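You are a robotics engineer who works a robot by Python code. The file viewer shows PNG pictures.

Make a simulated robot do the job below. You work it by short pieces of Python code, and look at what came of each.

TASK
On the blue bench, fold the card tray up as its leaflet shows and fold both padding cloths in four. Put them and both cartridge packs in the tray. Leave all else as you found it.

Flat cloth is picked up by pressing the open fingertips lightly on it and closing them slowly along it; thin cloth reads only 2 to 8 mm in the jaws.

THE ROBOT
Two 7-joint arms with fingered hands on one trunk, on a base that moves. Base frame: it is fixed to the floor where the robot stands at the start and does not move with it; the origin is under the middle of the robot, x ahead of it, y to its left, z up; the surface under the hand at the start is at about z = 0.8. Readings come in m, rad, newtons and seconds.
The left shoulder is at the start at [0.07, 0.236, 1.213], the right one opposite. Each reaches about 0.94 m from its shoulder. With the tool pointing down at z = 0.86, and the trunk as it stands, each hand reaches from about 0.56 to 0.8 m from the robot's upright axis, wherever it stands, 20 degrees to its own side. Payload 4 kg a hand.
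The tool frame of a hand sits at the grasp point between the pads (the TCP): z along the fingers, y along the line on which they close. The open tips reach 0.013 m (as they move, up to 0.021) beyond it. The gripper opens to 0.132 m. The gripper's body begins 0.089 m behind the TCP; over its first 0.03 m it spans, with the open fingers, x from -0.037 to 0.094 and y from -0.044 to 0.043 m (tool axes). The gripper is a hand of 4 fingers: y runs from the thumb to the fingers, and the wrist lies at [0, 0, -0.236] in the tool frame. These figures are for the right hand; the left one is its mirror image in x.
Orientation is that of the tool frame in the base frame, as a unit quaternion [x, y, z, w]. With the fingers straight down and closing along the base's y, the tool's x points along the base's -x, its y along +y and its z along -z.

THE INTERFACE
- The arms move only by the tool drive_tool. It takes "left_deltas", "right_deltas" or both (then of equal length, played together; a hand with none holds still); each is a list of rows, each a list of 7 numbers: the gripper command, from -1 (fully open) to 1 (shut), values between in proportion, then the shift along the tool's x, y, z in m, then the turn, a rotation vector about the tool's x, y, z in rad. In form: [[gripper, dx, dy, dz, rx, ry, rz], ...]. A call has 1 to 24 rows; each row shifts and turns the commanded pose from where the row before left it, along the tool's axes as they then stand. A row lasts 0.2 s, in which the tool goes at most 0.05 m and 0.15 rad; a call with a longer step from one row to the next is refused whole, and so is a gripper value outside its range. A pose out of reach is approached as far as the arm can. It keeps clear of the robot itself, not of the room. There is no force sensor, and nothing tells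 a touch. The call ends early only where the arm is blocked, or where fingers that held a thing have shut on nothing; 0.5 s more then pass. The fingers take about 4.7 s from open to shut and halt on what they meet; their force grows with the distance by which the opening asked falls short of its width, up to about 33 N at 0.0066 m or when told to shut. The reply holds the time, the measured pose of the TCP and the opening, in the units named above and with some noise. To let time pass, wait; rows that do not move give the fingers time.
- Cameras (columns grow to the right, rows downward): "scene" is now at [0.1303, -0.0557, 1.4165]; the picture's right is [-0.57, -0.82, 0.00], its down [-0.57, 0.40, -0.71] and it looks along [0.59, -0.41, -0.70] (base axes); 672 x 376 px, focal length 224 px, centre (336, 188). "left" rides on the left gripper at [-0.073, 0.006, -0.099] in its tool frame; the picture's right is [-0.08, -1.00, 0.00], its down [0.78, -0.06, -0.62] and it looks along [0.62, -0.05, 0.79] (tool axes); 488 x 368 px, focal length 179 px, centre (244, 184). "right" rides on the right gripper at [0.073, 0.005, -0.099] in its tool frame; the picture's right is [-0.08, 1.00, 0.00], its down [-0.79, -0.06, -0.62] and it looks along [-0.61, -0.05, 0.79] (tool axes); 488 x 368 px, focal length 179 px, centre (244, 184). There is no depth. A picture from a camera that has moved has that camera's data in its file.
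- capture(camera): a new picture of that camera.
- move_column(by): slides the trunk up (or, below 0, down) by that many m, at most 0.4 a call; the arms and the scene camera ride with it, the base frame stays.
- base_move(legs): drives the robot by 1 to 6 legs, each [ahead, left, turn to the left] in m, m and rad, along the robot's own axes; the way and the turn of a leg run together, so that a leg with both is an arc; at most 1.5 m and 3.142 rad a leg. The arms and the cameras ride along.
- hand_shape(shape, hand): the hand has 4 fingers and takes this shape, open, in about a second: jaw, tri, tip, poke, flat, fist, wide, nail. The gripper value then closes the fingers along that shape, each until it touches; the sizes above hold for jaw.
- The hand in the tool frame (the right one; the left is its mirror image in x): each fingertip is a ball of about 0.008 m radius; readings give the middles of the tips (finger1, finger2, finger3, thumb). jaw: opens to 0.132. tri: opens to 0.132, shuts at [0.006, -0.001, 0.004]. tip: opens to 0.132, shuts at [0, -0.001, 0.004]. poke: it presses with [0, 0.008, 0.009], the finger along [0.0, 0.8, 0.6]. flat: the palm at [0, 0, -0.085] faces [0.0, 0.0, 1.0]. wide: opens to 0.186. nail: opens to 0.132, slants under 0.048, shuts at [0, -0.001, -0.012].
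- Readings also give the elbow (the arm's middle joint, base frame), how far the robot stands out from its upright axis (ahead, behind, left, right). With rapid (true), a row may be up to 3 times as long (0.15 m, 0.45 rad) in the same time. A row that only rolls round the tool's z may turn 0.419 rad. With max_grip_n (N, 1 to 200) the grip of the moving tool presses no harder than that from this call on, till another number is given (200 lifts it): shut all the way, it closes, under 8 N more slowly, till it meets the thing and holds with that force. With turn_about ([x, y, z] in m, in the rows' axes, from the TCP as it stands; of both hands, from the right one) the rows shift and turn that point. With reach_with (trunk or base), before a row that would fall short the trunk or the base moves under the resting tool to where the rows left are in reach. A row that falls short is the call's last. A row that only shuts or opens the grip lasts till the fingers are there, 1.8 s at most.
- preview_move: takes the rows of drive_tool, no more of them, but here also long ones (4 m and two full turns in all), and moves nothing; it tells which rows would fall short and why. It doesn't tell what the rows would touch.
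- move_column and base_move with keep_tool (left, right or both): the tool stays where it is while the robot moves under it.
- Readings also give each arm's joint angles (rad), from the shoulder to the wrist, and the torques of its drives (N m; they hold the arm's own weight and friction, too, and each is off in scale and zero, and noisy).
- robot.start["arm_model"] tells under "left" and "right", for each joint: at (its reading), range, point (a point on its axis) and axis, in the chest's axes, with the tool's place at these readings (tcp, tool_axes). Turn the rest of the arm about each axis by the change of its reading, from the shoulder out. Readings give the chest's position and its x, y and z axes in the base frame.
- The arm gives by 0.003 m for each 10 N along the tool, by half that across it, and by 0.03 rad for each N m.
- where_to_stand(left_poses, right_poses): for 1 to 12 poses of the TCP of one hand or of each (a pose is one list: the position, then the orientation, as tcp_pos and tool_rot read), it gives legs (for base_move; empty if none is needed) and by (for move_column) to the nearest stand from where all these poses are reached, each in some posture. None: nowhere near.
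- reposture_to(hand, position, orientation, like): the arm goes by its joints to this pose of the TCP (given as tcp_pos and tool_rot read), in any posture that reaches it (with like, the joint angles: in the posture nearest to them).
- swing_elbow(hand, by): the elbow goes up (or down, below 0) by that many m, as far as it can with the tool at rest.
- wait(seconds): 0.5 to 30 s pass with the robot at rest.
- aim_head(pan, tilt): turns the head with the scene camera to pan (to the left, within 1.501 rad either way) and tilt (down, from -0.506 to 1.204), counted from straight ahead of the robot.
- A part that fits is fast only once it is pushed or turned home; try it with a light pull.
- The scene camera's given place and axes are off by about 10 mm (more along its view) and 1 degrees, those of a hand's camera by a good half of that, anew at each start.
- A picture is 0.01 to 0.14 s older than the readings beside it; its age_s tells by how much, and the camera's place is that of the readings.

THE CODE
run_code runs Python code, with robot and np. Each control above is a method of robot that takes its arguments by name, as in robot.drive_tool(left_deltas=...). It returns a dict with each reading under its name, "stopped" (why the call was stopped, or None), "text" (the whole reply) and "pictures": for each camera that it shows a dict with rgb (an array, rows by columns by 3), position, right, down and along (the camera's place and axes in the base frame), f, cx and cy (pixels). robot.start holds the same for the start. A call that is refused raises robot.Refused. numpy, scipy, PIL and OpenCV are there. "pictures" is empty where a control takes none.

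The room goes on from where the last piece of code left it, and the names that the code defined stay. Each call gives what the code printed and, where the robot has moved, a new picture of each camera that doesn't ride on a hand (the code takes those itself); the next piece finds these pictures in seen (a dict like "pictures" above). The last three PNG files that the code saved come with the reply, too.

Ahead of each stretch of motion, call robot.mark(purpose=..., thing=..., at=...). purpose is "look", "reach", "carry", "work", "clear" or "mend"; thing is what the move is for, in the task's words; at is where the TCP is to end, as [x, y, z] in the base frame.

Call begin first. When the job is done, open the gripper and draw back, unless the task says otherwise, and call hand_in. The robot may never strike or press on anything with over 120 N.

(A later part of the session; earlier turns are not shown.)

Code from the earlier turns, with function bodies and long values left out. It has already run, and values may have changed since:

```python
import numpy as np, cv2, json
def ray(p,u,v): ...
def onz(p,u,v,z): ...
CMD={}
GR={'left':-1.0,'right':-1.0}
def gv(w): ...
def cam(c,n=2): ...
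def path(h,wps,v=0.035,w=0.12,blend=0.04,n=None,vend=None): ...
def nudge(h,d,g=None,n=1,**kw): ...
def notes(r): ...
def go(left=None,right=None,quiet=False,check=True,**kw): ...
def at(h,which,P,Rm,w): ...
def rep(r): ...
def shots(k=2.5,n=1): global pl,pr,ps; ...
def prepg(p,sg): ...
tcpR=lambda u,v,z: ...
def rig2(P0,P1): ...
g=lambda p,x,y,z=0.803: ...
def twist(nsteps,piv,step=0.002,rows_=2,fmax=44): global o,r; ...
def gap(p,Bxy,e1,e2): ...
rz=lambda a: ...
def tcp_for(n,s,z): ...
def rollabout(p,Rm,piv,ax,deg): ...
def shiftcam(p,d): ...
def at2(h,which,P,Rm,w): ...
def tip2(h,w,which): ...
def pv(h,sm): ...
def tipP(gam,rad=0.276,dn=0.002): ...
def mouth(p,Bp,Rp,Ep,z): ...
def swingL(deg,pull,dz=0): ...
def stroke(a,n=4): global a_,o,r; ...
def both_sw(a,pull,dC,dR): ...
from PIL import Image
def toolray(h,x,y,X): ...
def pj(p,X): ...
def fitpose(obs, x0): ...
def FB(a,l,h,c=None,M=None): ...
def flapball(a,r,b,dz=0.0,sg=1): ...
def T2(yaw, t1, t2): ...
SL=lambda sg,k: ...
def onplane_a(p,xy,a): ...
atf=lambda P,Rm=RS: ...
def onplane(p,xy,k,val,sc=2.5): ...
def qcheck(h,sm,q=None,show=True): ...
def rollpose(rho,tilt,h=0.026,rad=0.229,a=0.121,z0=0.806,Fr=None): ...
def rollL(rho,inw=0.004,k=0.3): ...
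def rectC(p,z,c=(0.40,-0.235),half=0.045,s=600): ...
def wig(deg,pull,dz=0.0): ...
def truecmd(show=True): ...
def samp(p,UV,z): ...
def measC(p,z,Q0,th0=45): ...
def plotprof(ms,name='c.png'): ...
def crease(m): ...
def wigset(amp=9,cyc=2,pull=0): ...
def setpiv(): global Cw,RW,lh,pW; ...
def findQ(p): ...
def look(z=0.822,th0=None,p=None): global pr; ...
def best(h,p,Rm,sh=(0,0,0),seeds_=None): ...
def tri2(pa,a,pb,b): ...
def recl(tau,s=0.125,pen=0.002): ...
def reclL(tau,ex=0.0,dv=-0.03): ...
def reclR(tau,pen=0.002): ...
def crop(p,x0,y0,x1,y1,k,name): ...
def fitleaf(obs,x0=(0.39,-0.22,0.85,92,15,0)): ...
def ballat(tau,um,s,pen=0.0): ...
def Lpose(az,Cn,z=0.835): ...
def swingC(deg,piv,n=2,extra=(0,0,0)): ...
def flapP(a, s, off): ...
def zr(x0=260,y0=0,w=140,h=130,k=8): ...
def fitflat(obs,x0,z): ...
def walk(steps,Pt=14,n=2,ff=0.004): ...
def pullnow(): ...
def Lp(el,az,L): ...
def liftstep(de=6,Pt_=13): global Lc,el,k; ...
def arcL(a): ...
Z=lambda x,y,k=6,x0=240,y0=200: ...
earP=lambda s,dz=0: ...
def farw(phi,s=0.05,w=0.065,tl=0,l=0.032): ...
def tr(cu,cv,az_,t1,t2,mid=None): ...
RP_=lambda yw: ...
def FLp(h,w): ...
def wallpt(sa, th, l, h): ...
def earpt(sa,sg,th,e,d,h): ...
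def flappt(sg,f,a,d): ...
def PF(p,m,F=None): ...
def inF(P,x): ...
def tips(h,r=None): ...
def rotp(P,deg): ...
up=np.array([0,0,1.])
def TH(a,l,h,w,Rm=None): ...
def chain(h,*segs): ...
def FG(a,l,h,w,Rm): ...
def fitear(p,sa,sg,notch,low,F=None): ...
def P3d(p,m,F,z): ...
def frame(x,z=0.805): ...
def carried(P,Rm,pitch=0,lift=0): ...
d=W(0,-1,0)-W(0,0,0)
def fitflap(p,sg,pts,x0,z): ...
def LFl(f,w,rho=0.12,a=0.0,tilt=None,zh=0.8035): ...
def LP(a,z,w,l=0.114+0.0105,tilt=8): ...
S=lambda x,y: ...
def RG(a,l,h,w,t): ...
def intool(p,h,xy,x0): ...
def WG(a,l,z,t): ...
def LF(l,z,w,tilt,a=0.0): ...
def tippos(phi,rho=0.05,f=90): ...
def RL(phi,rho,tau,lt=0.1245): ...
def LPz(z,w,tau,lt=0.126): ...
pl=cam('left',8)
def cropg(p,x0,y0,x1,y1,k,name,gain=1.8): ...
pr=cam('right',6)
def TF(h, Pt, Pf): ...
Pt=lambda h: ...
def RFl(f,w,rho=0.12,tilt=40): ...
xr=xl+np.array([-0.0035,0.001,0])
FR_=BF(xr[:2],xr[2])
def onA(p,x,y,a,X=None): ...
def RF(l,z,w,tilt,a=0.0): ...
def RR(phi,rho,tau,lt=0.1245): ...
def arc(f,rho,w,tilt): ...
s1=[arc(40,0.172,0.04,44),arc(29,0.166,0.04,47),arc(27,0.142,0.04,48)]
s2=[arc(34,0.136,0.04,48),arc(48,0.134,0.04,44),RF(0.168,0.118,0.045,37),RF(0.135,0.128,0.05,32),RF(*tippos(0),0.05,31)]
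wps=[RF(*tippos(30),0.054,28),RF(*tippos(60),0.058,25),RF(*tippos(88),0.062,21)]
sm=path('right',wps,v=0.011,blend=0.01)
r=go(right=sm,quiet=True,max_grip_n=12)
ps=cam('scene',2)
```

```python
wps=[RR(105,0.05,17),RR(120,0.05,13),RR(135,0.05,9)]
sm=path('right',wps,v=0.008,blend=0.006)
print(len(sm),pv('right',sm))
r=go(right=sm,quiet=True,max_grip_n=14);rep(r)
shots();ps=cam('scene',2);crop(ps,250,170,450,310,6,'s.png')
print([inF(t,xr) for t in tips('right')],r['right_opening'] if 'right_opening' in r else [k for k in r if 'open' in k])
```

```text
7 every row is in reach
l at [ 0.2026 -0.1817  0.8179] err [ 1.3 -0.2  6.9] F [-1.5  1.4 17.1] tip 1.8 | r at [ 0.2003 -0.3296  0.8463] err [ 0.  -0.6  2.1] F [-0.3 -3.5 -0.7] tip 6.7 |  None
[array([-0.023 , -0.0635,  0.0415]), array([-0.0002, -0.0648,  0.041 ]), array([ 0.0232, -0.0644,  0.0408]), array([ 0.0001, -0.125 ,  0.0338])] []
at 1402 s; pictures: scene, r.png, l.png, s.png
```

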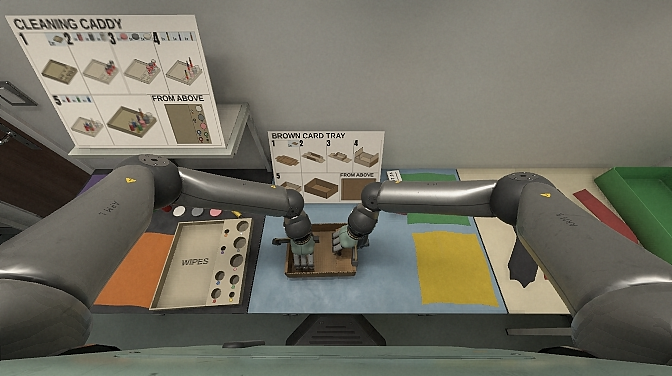

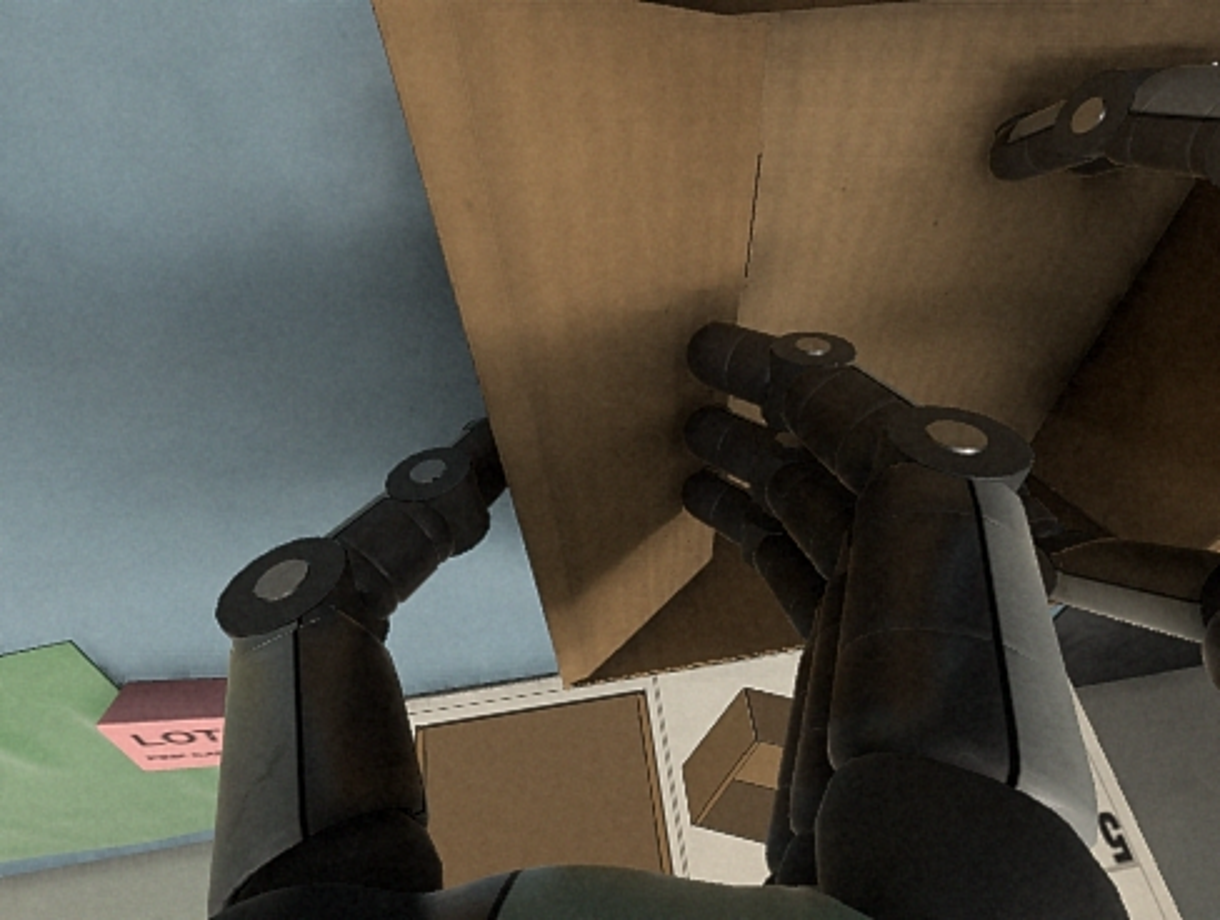

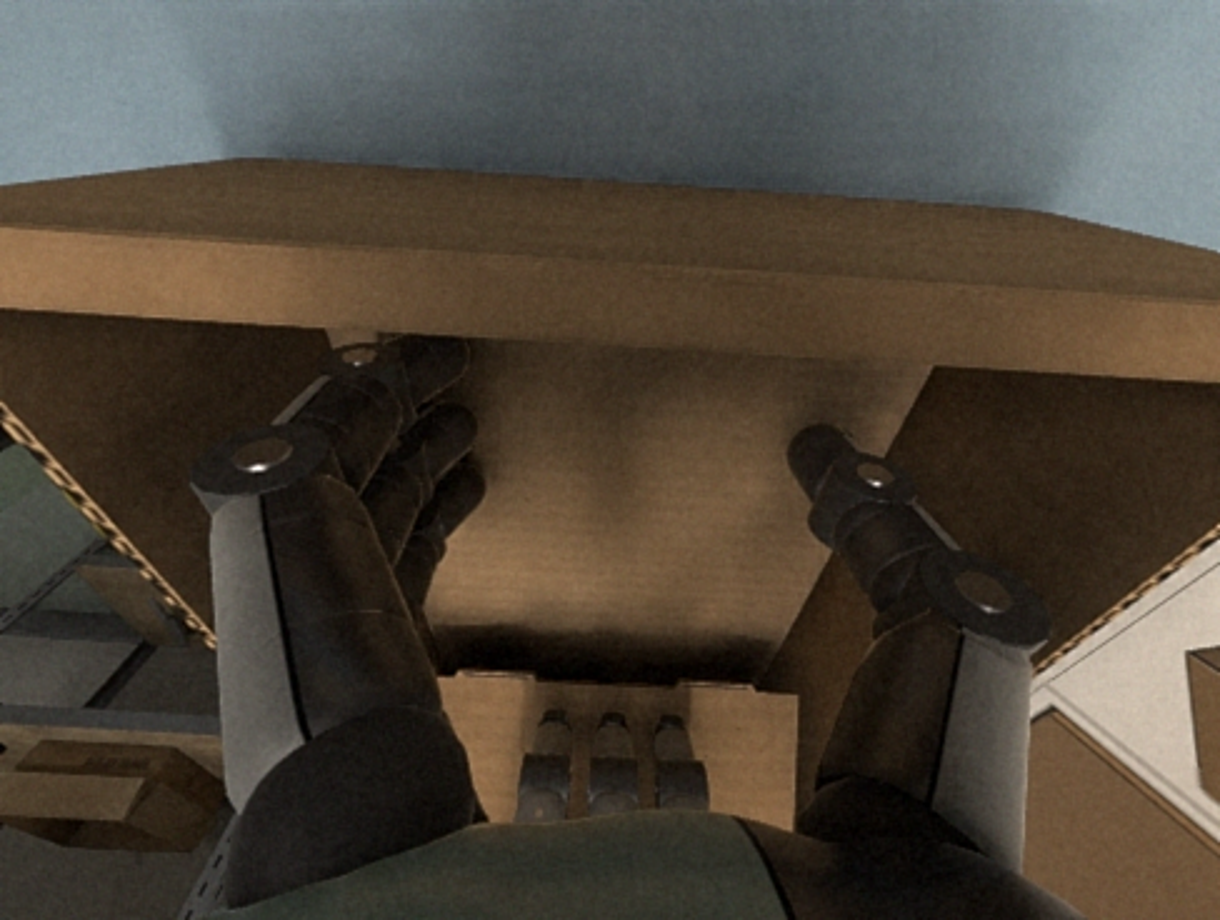

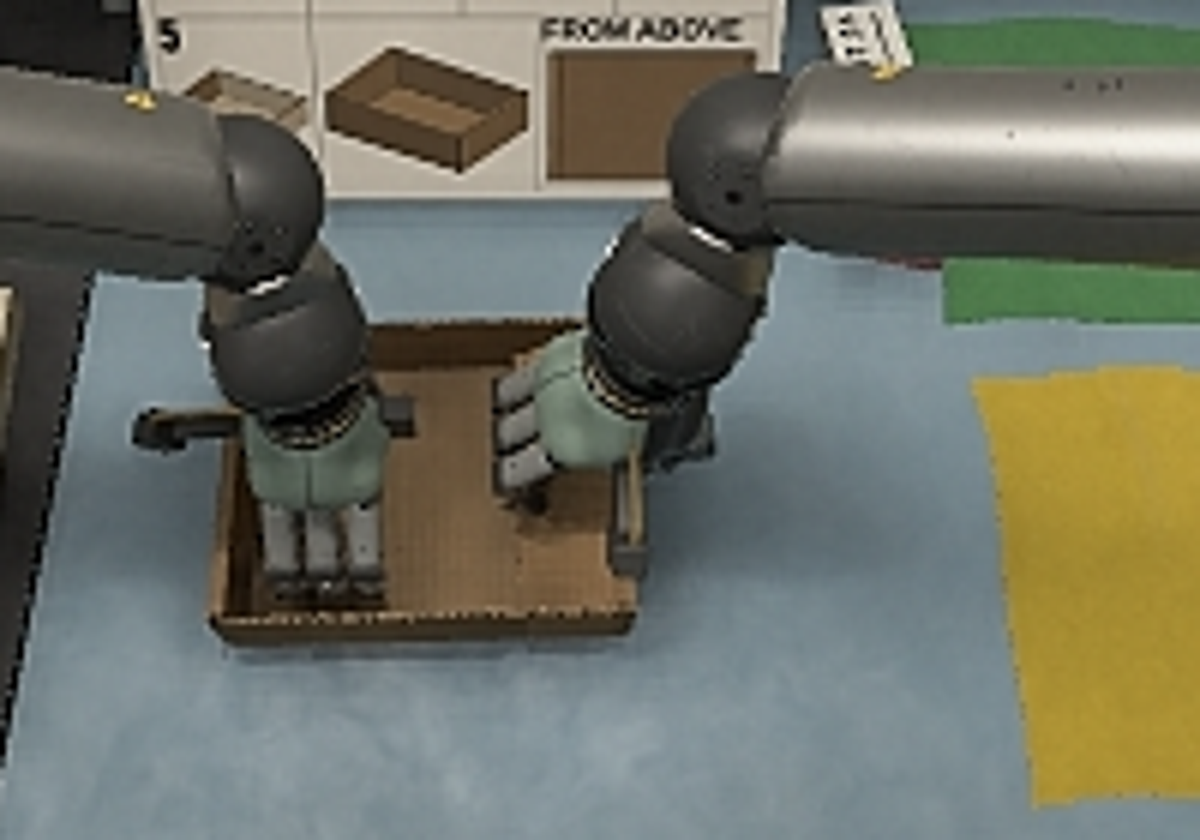

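```python
wps=[RR(150,0.05,6),RR(163,0.052,4)]
sm=path('right',wps,v=0.007,blend=0.006)
print(len(sm),pv('right',sm))
r=go(right=sm,quiet=True,max_grip_n=20);rep(r)
shots();ps=cam('scene',2);crop(ps,250,170,450,310,6,'s.png')
print([inF(t,xr) for t in tips('right')],GR['right'],[l for l in r['text'].split('\n') if 'open' in l or 'grip' in l])
```

```text
6 every row is in reach
l at [ 0.2023 -0.1817  0.8176] err [ 1.  -0.2  6.6] F [-1.4  2.3 16.5] tip 1.5 | r at [ 0.2007 -0.34    0.8327] err [ 0.3 -2.8  6.1] F [-2.  -9.4  8.5] tip 6.5 |  None
[array([-0.0227, -0.0871,  0.025 ]), array([ 0.0001, -0.087 ,  0.0249]), array([ 0.0234, -0.0878,  0.0247]), array([ 0.0002, -0.1245,  0.0251])] 0.584887801941499 ['left_gripper_width: 0.0894', 'right_gripper_width: 0.0302']
at 1404 s; pictures: scene, r.png, l.png, s.png
```

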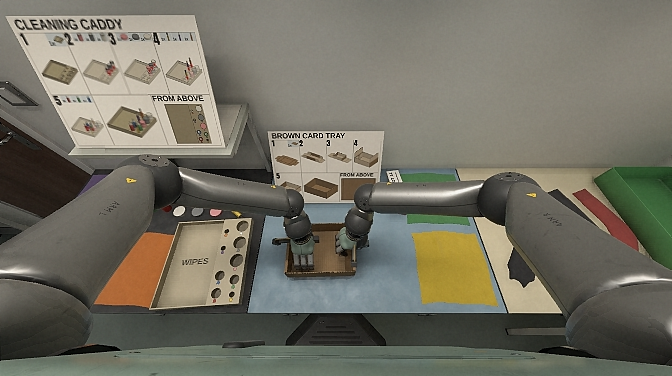

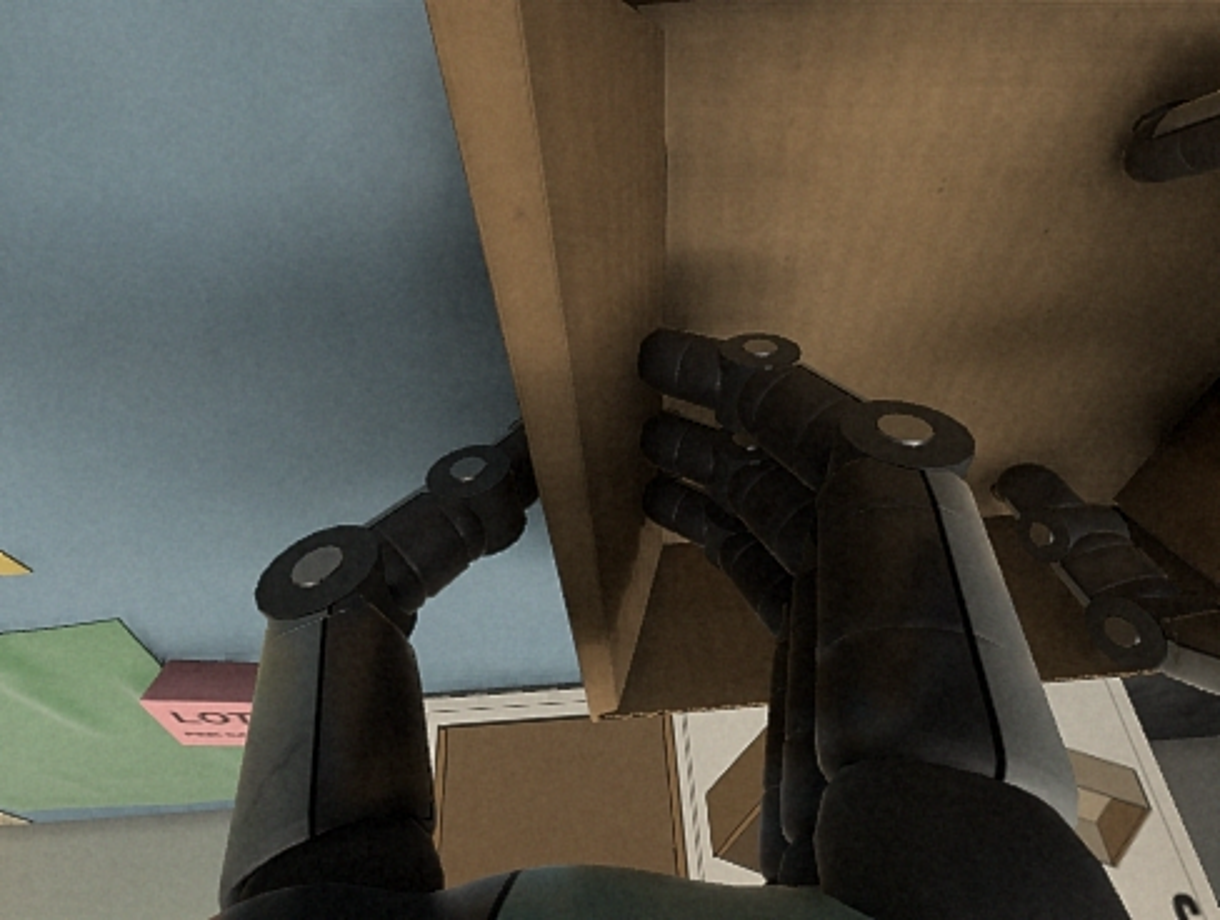

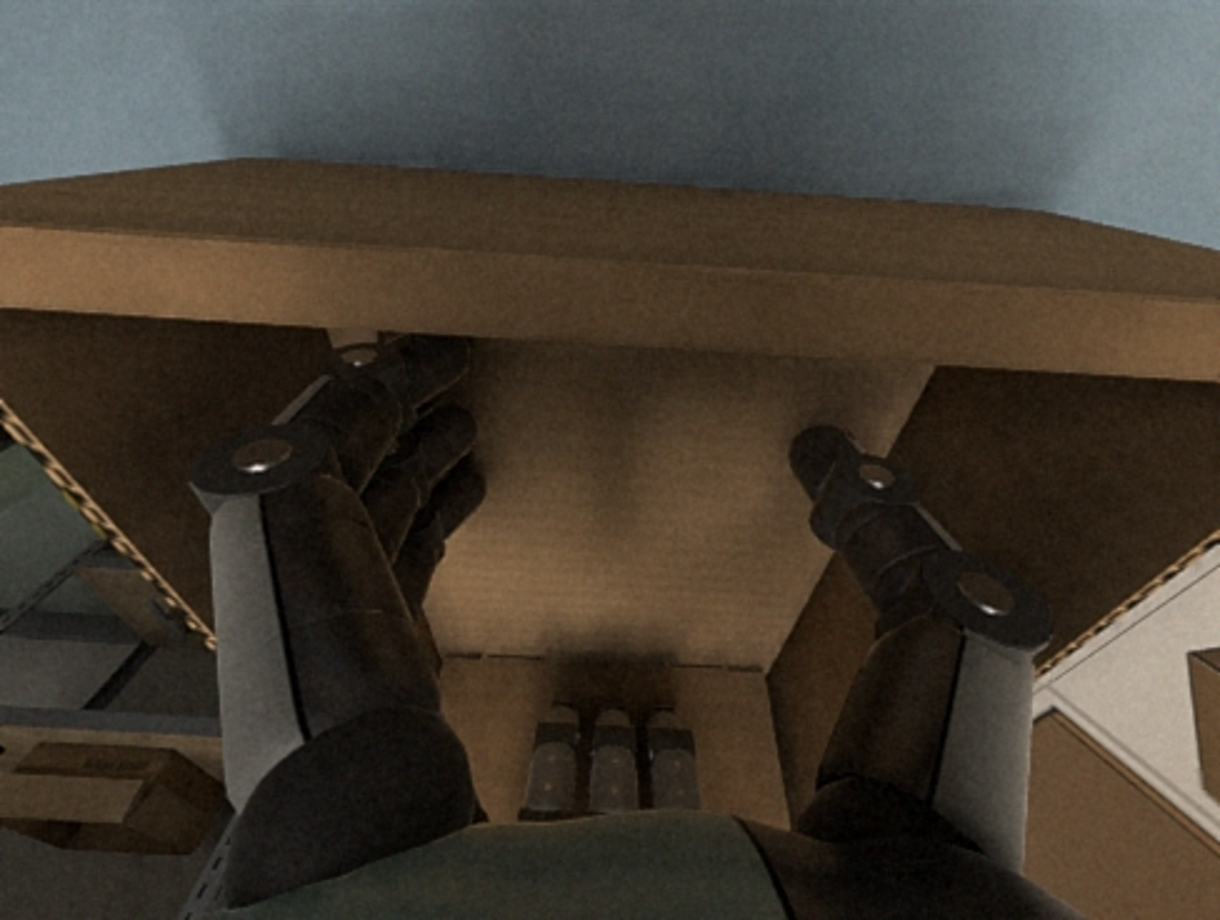

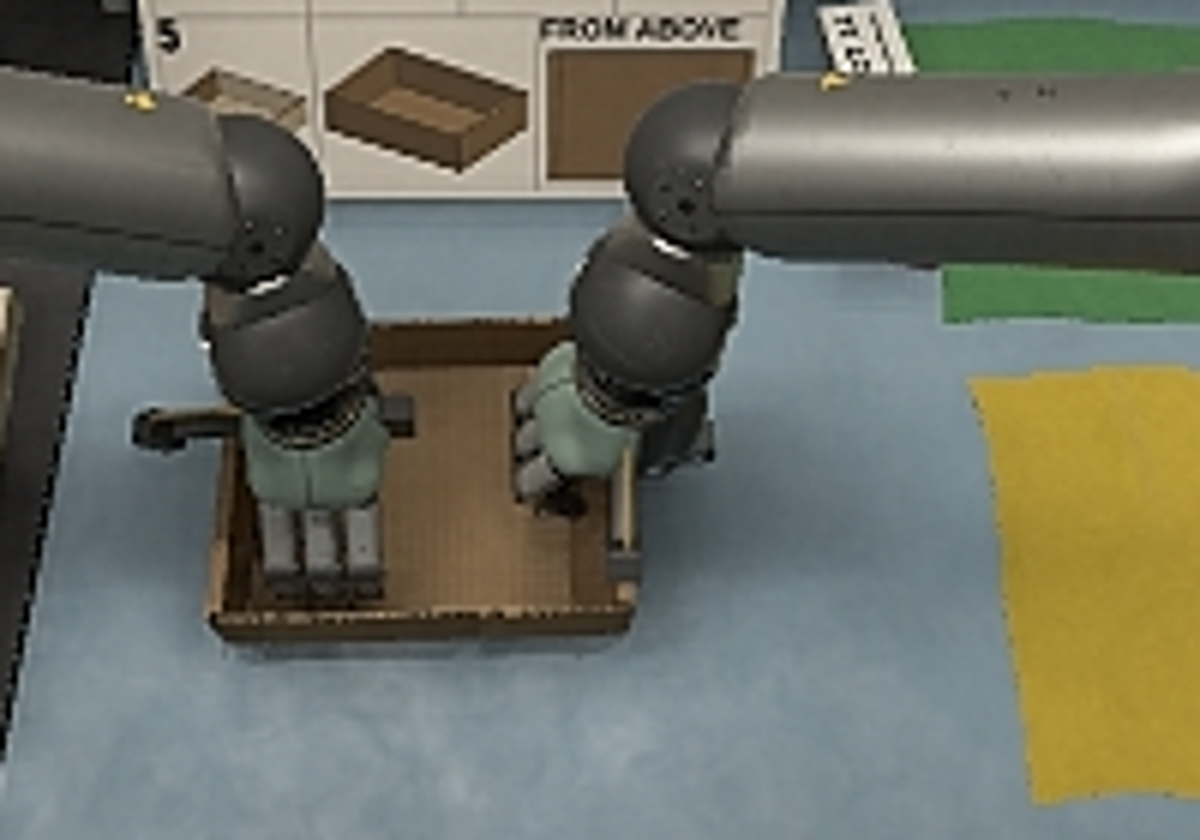

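```python
def RT(lt,zt,w,tilt=0,a=0): return at('right','thumb',FR_(a,-lt,0.80+zt),T2(xr[2],tilt,0),w)
t=truecmd()
p,Rm=CMD['right']
sm=[(p+0.002*up,Rm,gv(0.031))]
r=go(right=sm,quiet=True,max_grip_n=10);rep(r);print([inF(t,xr) for t in tips('right')])
sm=path('right',[RT(0.1250,0.0150,0.031,1)],n=3)
r=go(right=sm,quiet=True);rep(r)
shots();ps=cam('scene',2);crop(ps,250,170,450,310,6,'s.png')
print([inF(t,xr) for t in tips('right')],GR['right'],[l for l in r['text'].split('\n') if 'open' in l or 'grip' in l])
```

```text
left true cmd [ 0.2012 -0.1817  0.8112] my cmd [ 0.2012 -0.1815  0.811 ] meas [ 0.2023 -0.1817  0.8176]
right true cmd [ 0.2004 -0.3369  0.8268] my cmd [ 0.2005 -0.3372  0.8266] meas [ 0.2007 -0.34    0.8327]
l at [ 0.2026 -0.1817  0.8176] err [ 1.3 -0.2  6.6] F [-2.   1.5 17.7] tip 1.5 | r at [ 0.2011 -0.3374  0.8305] err [ 0.6 -0.2  1.9] F [ 0.2 -4.5 -2.5] tip 6.0 |  None
[array([-0.0219, -0.084 ,  0.023 ]), array([ 0.0006, -0.0835,  0.0235]), array([ 0.024 , -0.0839,  0.0225]), array([ 0.0004, -0.1247,  0.0216])]
l at [ 0.2025 -0.1818  0.8179] err [ 1.2 -0.2  6.9] F [-2.3  1.5 17.5] tip 1.5 | r at [ 0.2001 -0.3353  0.8208] err [-0.4  0.3  1.4] F [ 1.2 -2.5 -5.5] tip 4.4 |  None
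[array([-0.023 , -0.0802,  0.011 ]), array([-0.0001, -0.0798,  0.0103]), array([ 0.0227, -0.0811,  0.0103]), array([-0.0002, -0.1249,  0.0128])] 0.5303030303030303 ['left_gripper_width: 0.0905', 'right_gripper_width: 0.0317']
at 1406 s; pictures: scene, r.png, l.png, s.png
```

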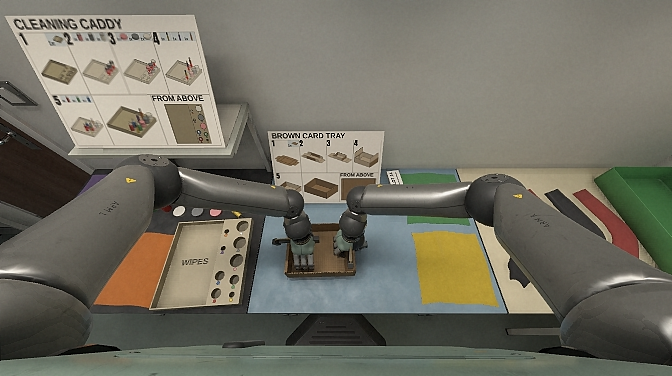

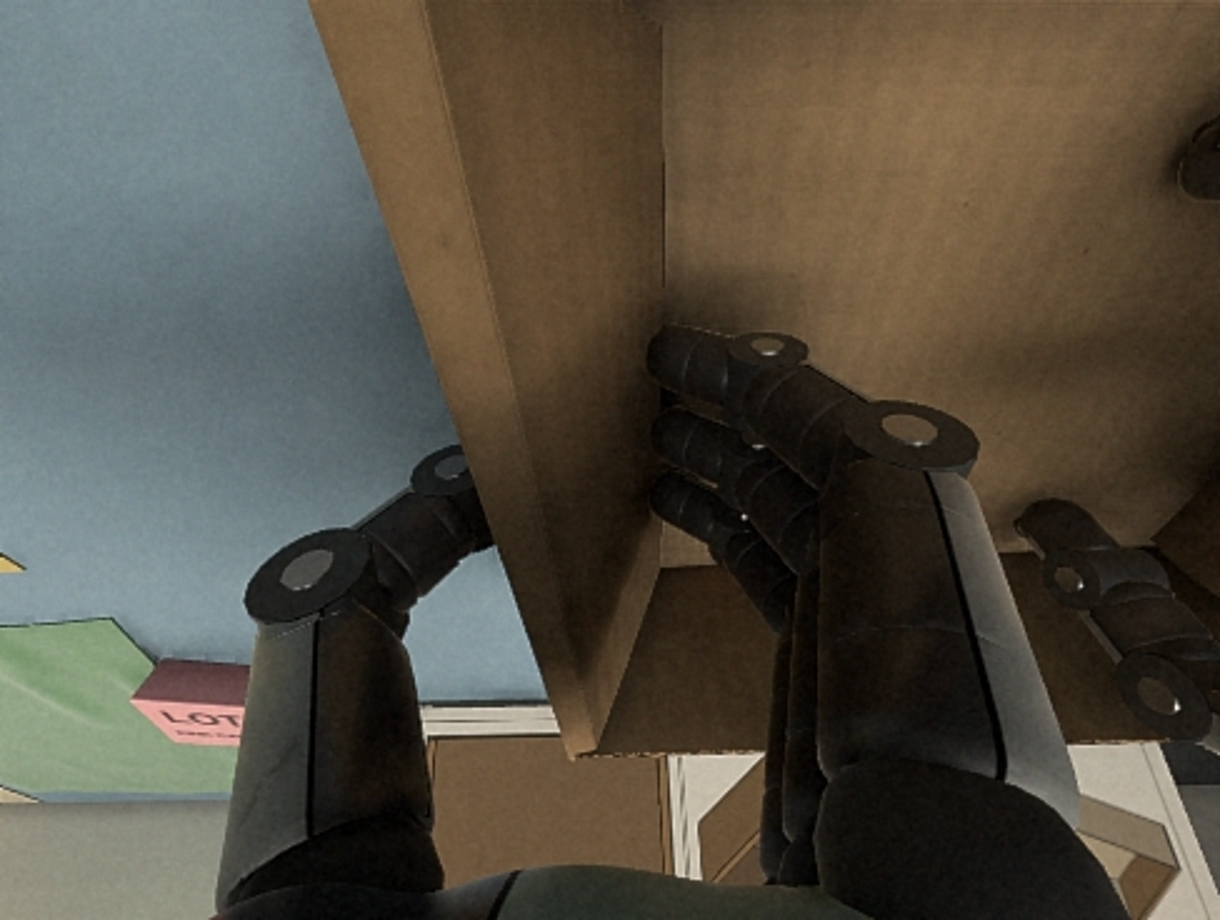

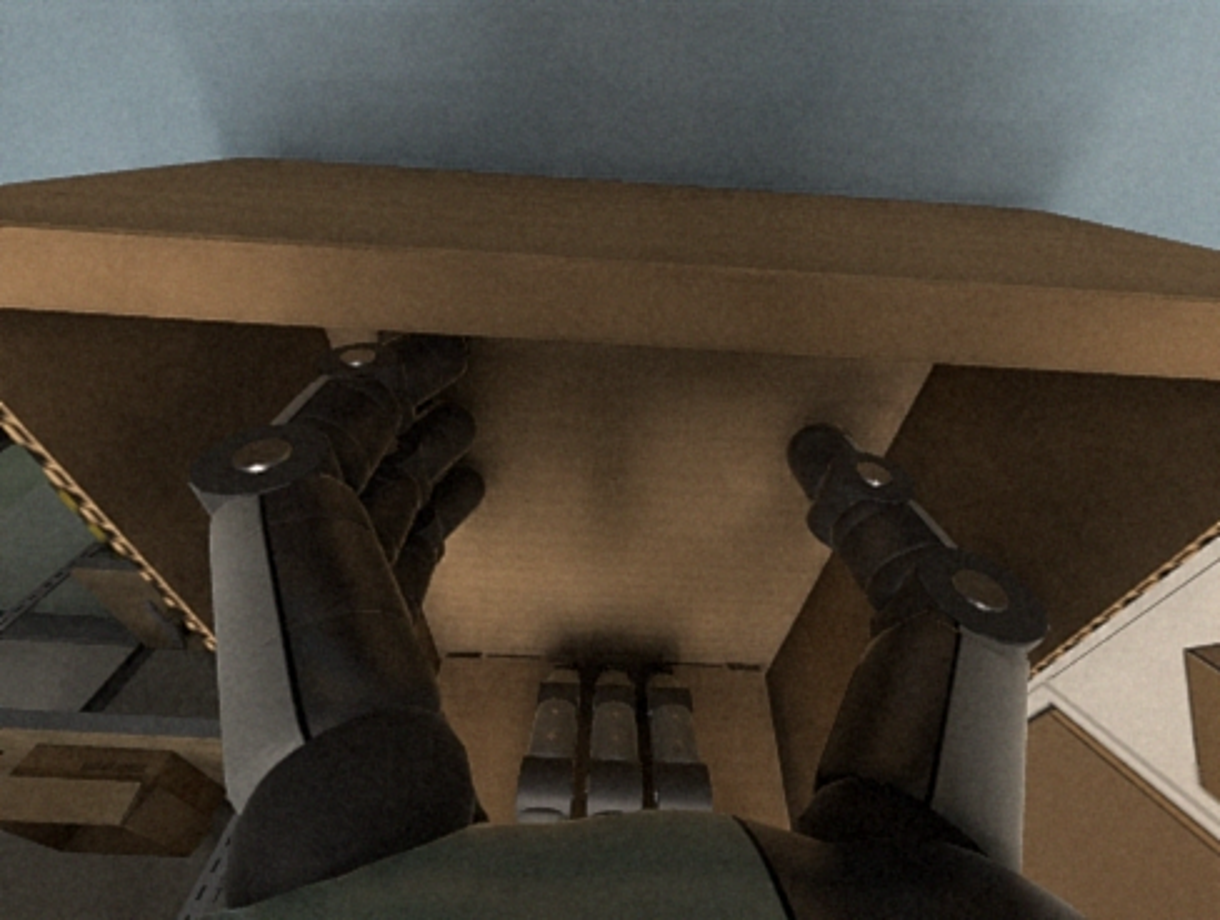

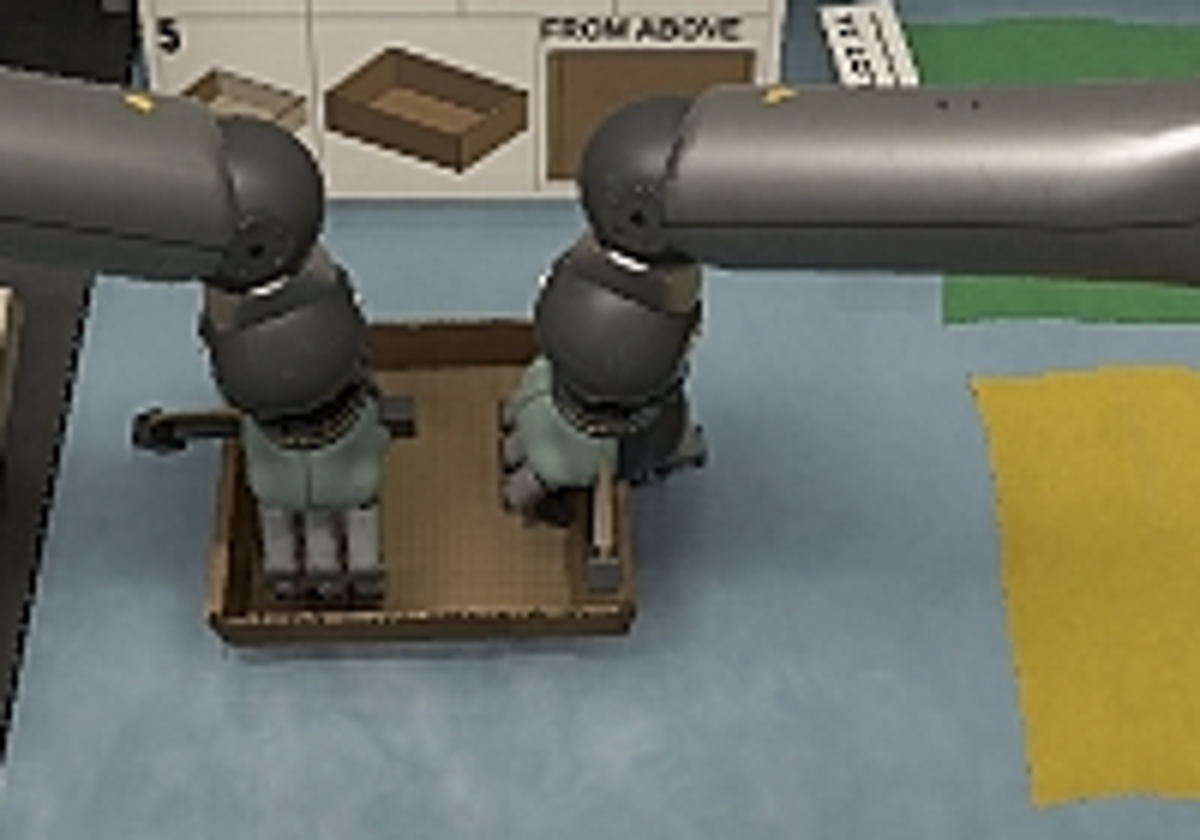

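```python
pe=RT(0.1245,0.0150,0.011,1)
sm=[RT(0.1245,0.0150,w,1) for w in (0.026,0.021,0.016,0.011)]+[(pe[0],pe[1],0.92),(pe[0],pe[1],1.0)]
r=go(right=sm,quiet=True,max_grip_n=32);rep(r)
shots(n=2);ps=cam('scene',2);crop(ps,250,170,450,310,6,'s.png')
crop(pl,160,240,330,320,7,'l.png')
print([inF(t,xr) for t in tips('right')],GR['right'],[l for l in r['text'].split('\n') if 'open' in l or 'grip' in l],notes(r))
```

```text
l at [ 0.2025 -0.1818  0.818 ] err [ 1.2 -0.2  7. ] F [-1.9  1.9 17.8] tip 1.5 | r at [ 0.2    -0.3466  0.8187] err [-0.6 -1.6 -0.6] F [  1.4  -3.8 -10.5] tip 14.6 |  None
[array([-0.0232, -0.1019,  0.0092]), array([-0.0006, -0.1032,  0.0105]), array([ 0.0229, -0.1028,  0.0101]), array([-0.0013, -0.1238,  0.0125])] 1.0 ['left_gripper_width: 0.0907', 'right_gripper_width: 0.0146'] ["right joints allow a turn about the tool's z of: [4.887, -4.538]"]
at 1408 s; pictures: scene, r.png, s.png, l.png
```

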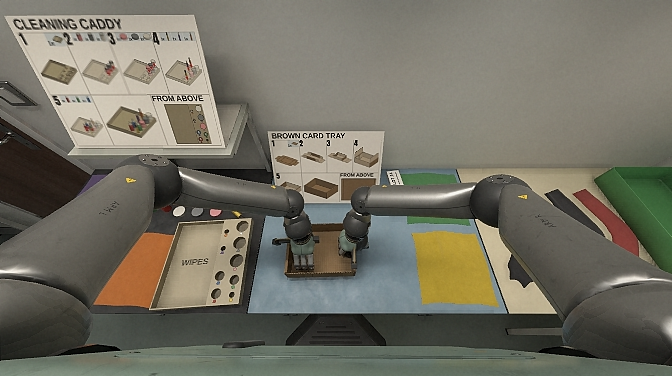

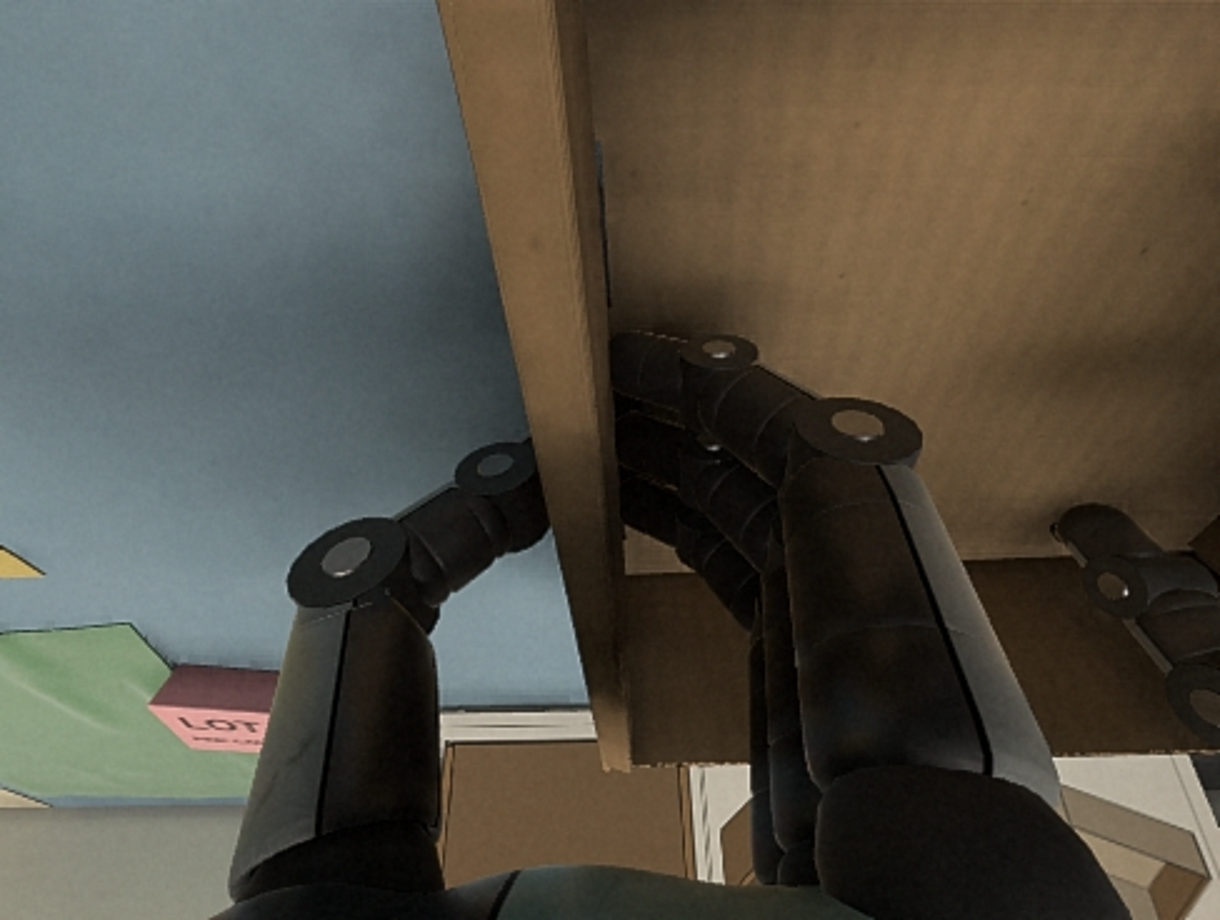

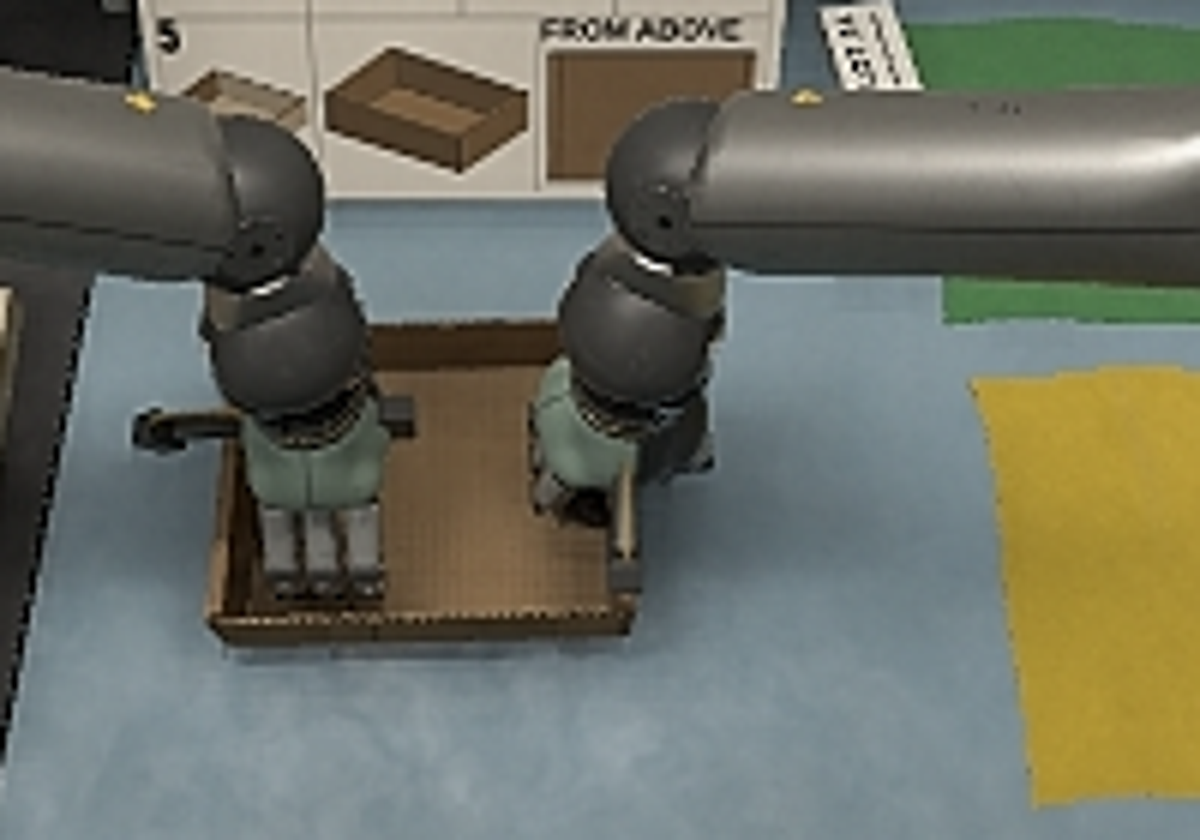

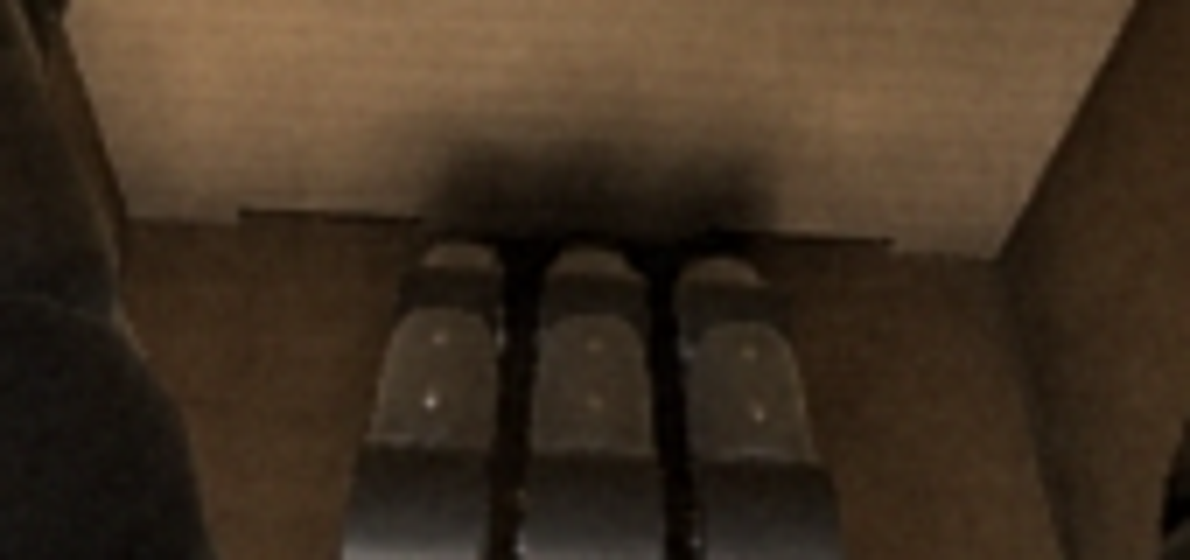

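```python
pl_a=pl
r=nudge('right',(0,0,-0.0055),n=2);rep(r)
print([inF(t,xr) for t in tips('right')],notes(r))
pl_b=cam('left',3)
p,Rm=CMD['right']
sm=[(p+0.002*up-0.002*d,Rm,gv(0.02)),(p+0.004*up-0.004*d,Rm,gv(0.03)),(p+0.008*up-0.006*d,Rm,gv(0.04))]
r=go(right=sm,quiet=True,max_grip_n=10);rep(r)
shots(n=3);ps=cam('scene',2);crop(ps,250,170,450,310,6,'s.png')
im=np.concatenate([np.asarray(q['rgb'])[255:300,160:330] for q in (pl_a,pl_b,pl)],0)
Image.fromarray(np.clip(im*1.6,0,255).astype(np.uint8)).resize((170*7,135*7),Image.BICUBIC).save('l.png')
print([inF(t,xr) for t in tips('right')],notes(r))
```

```text
l at [ 0.2019 -0.1819  0.8177] err [ 0.7 -0.4  6.7] F [-1.8  2.  17.6] tip 1.5 | r at [ 0.2002 -0.3466  0.8178] err [-0.4 -1.6  4. ] F [-0.2 -5.3 -0.3] tip 15.4 |  None
[array([-0.0242, -0.1027,  0.0093]), array([-0.0004, -0.1032,  0.0096]), array([ 0.0231, -0.1027,  0.0092]), array([-0.0011, -0.1238,  0.0116])] ["right joints allow a turn about the tool's z of: [4.887, -4.538]"]
l at [ 0.2024 -0.182   0.8179] err [ 1.2 -0.5  6.9] F [-2.   1.4 18.8] tip 3.0 | r at [ 0.1997 -0.3381  0.8217] err [-0.9  1.  -0.1] F [  0.9  -0.3 -10.2] tip 5.0 |  None
[array([-0.0241, -0.0837,  0.0116]), array([-0.0001, -0.0834,  0.0108]), array([ 0.0221, -0.0833,  0.0122]), array([-0.0009, -0.1277,  0.0124])] ["right joints allow a turn about the tool's z of: [4.887, -4.538]"]
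at 1410 s; pictures: scene, r.png, s.png, l.png
```

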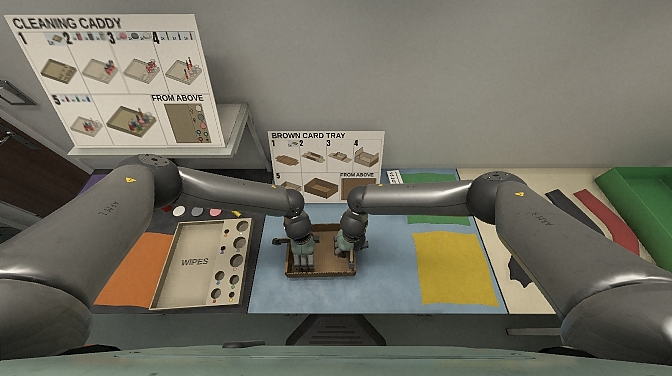

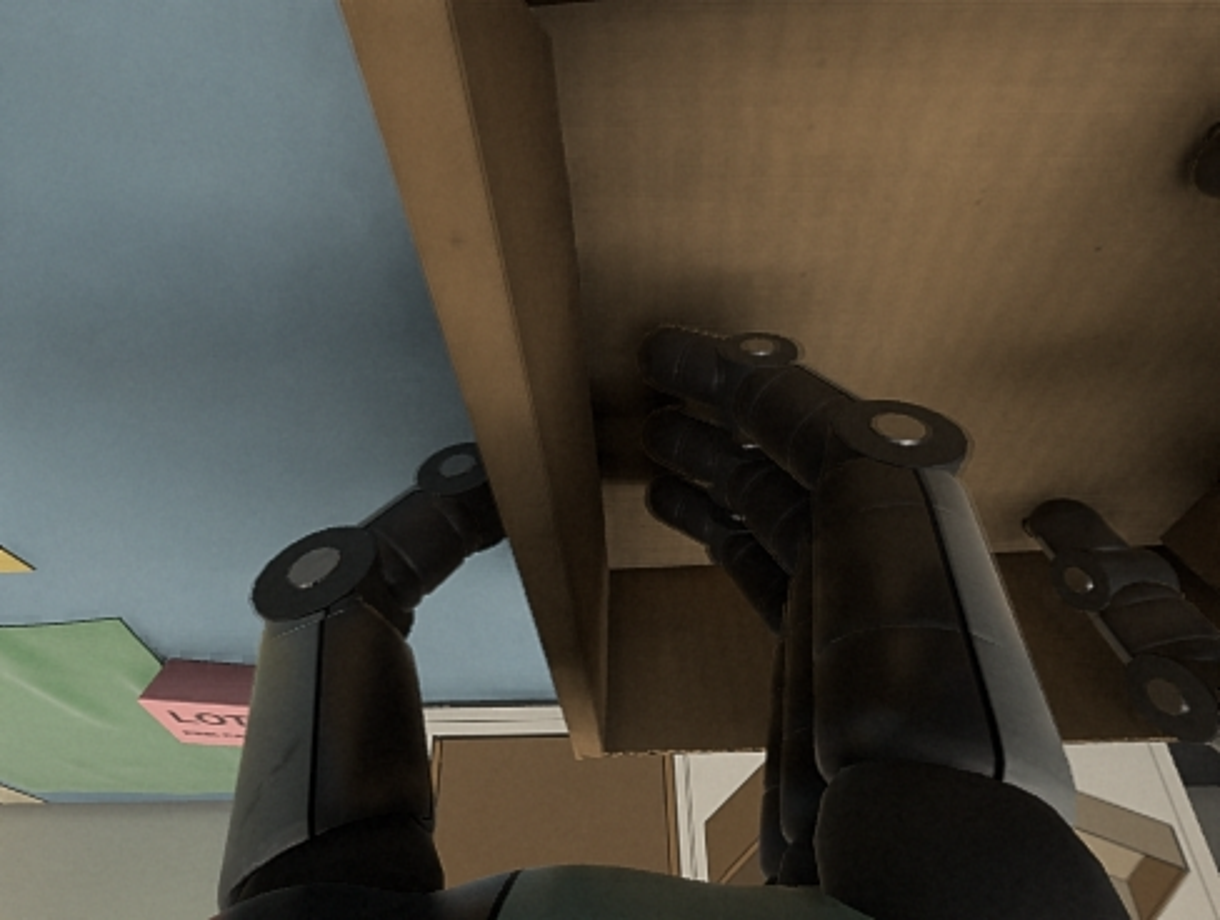

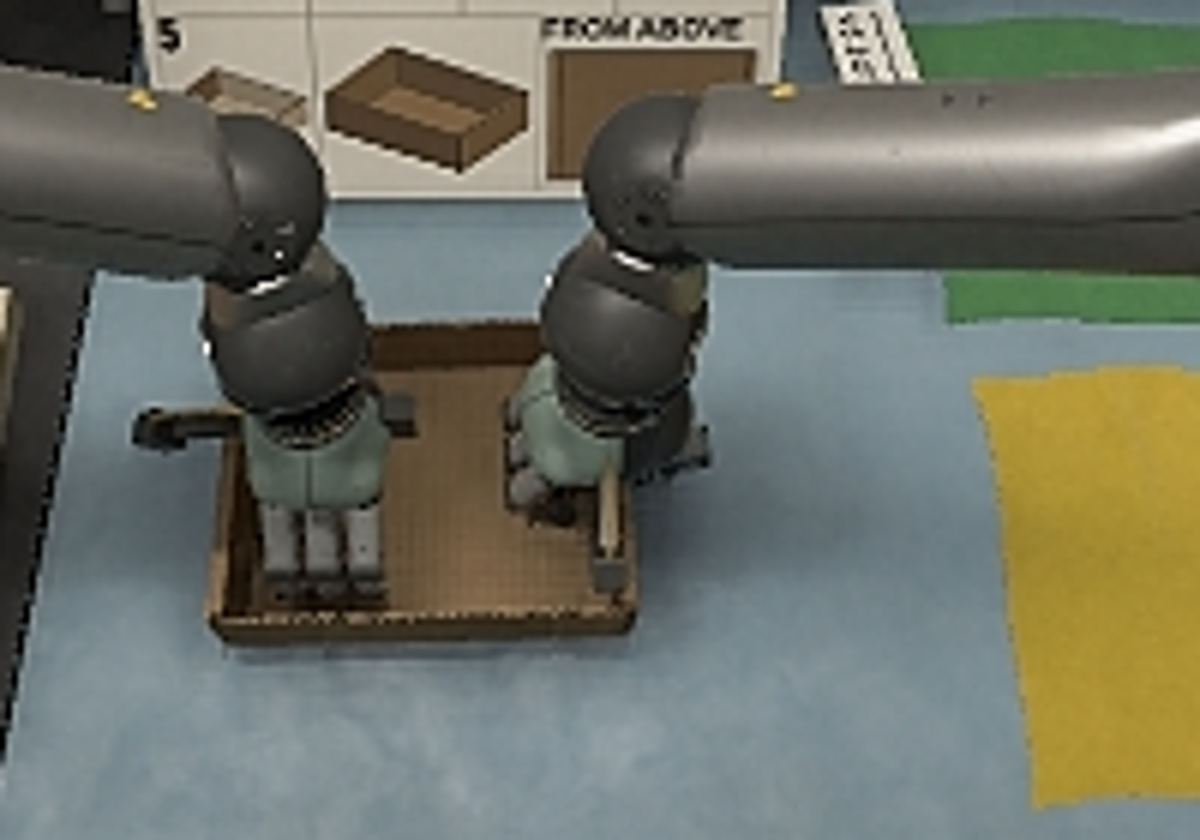

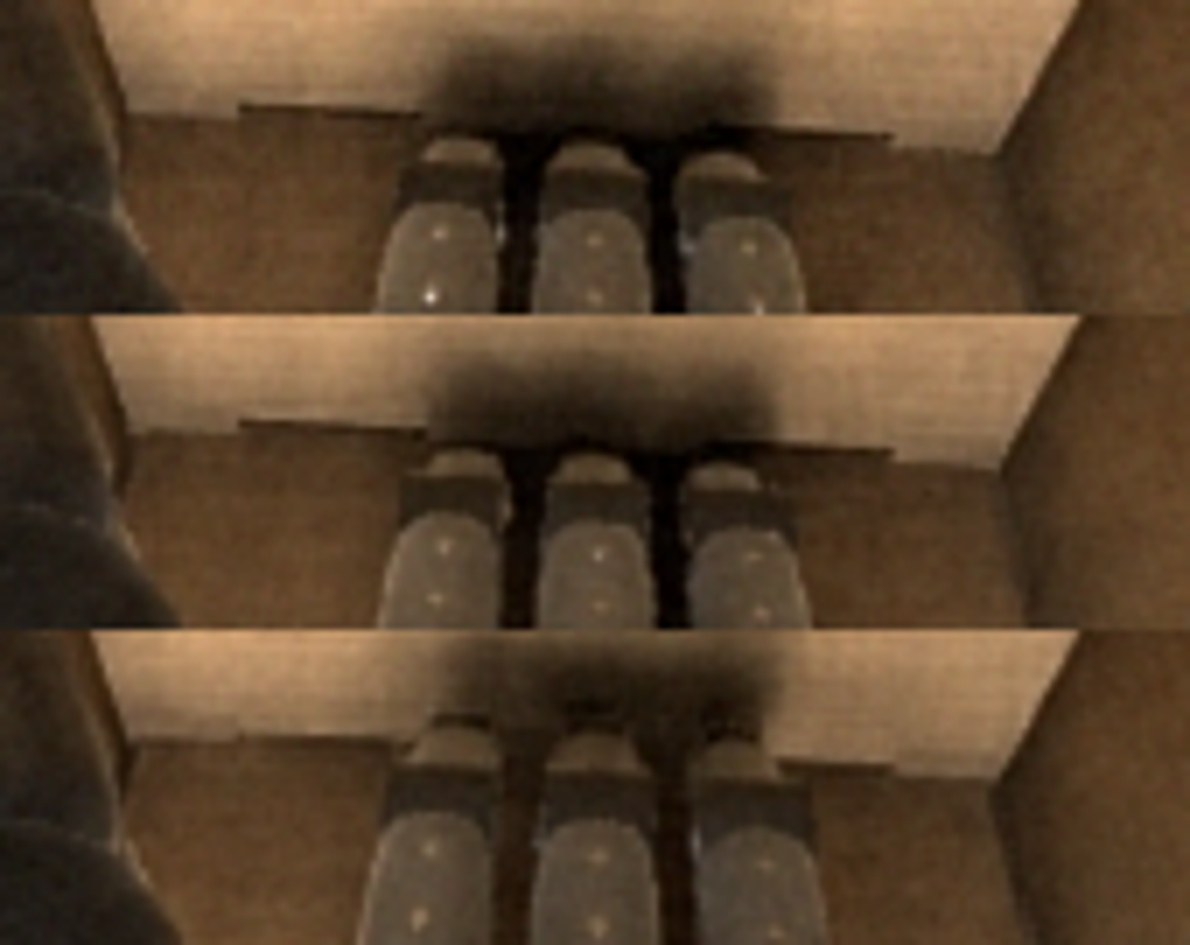

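```python
for xy in ((340,0),(452,0),(480,460),(535,460),(578,757),(603,757)):print(xy,inF(onz(pr,xy[0]/2.5,xy[1]/2.5,0.8725),xr))
pl_c=pl
```

```text
(340, 0) [-0.0821 -0.1131  0.0665]
(452, 0) [-0.0814 -0.1051  0.0665]
(480, 460) [-0.0397 -0.1149  0.0665]
(535, 460) [-0.0389 -0.1078  0.0665]
(578, 757) [ 0.0687 -0.1174  0.0665]
(603, 757) [ 0.0696 -0.1104  0.0665]
at 1410 s; pictures: none, as the robot has not moved
```

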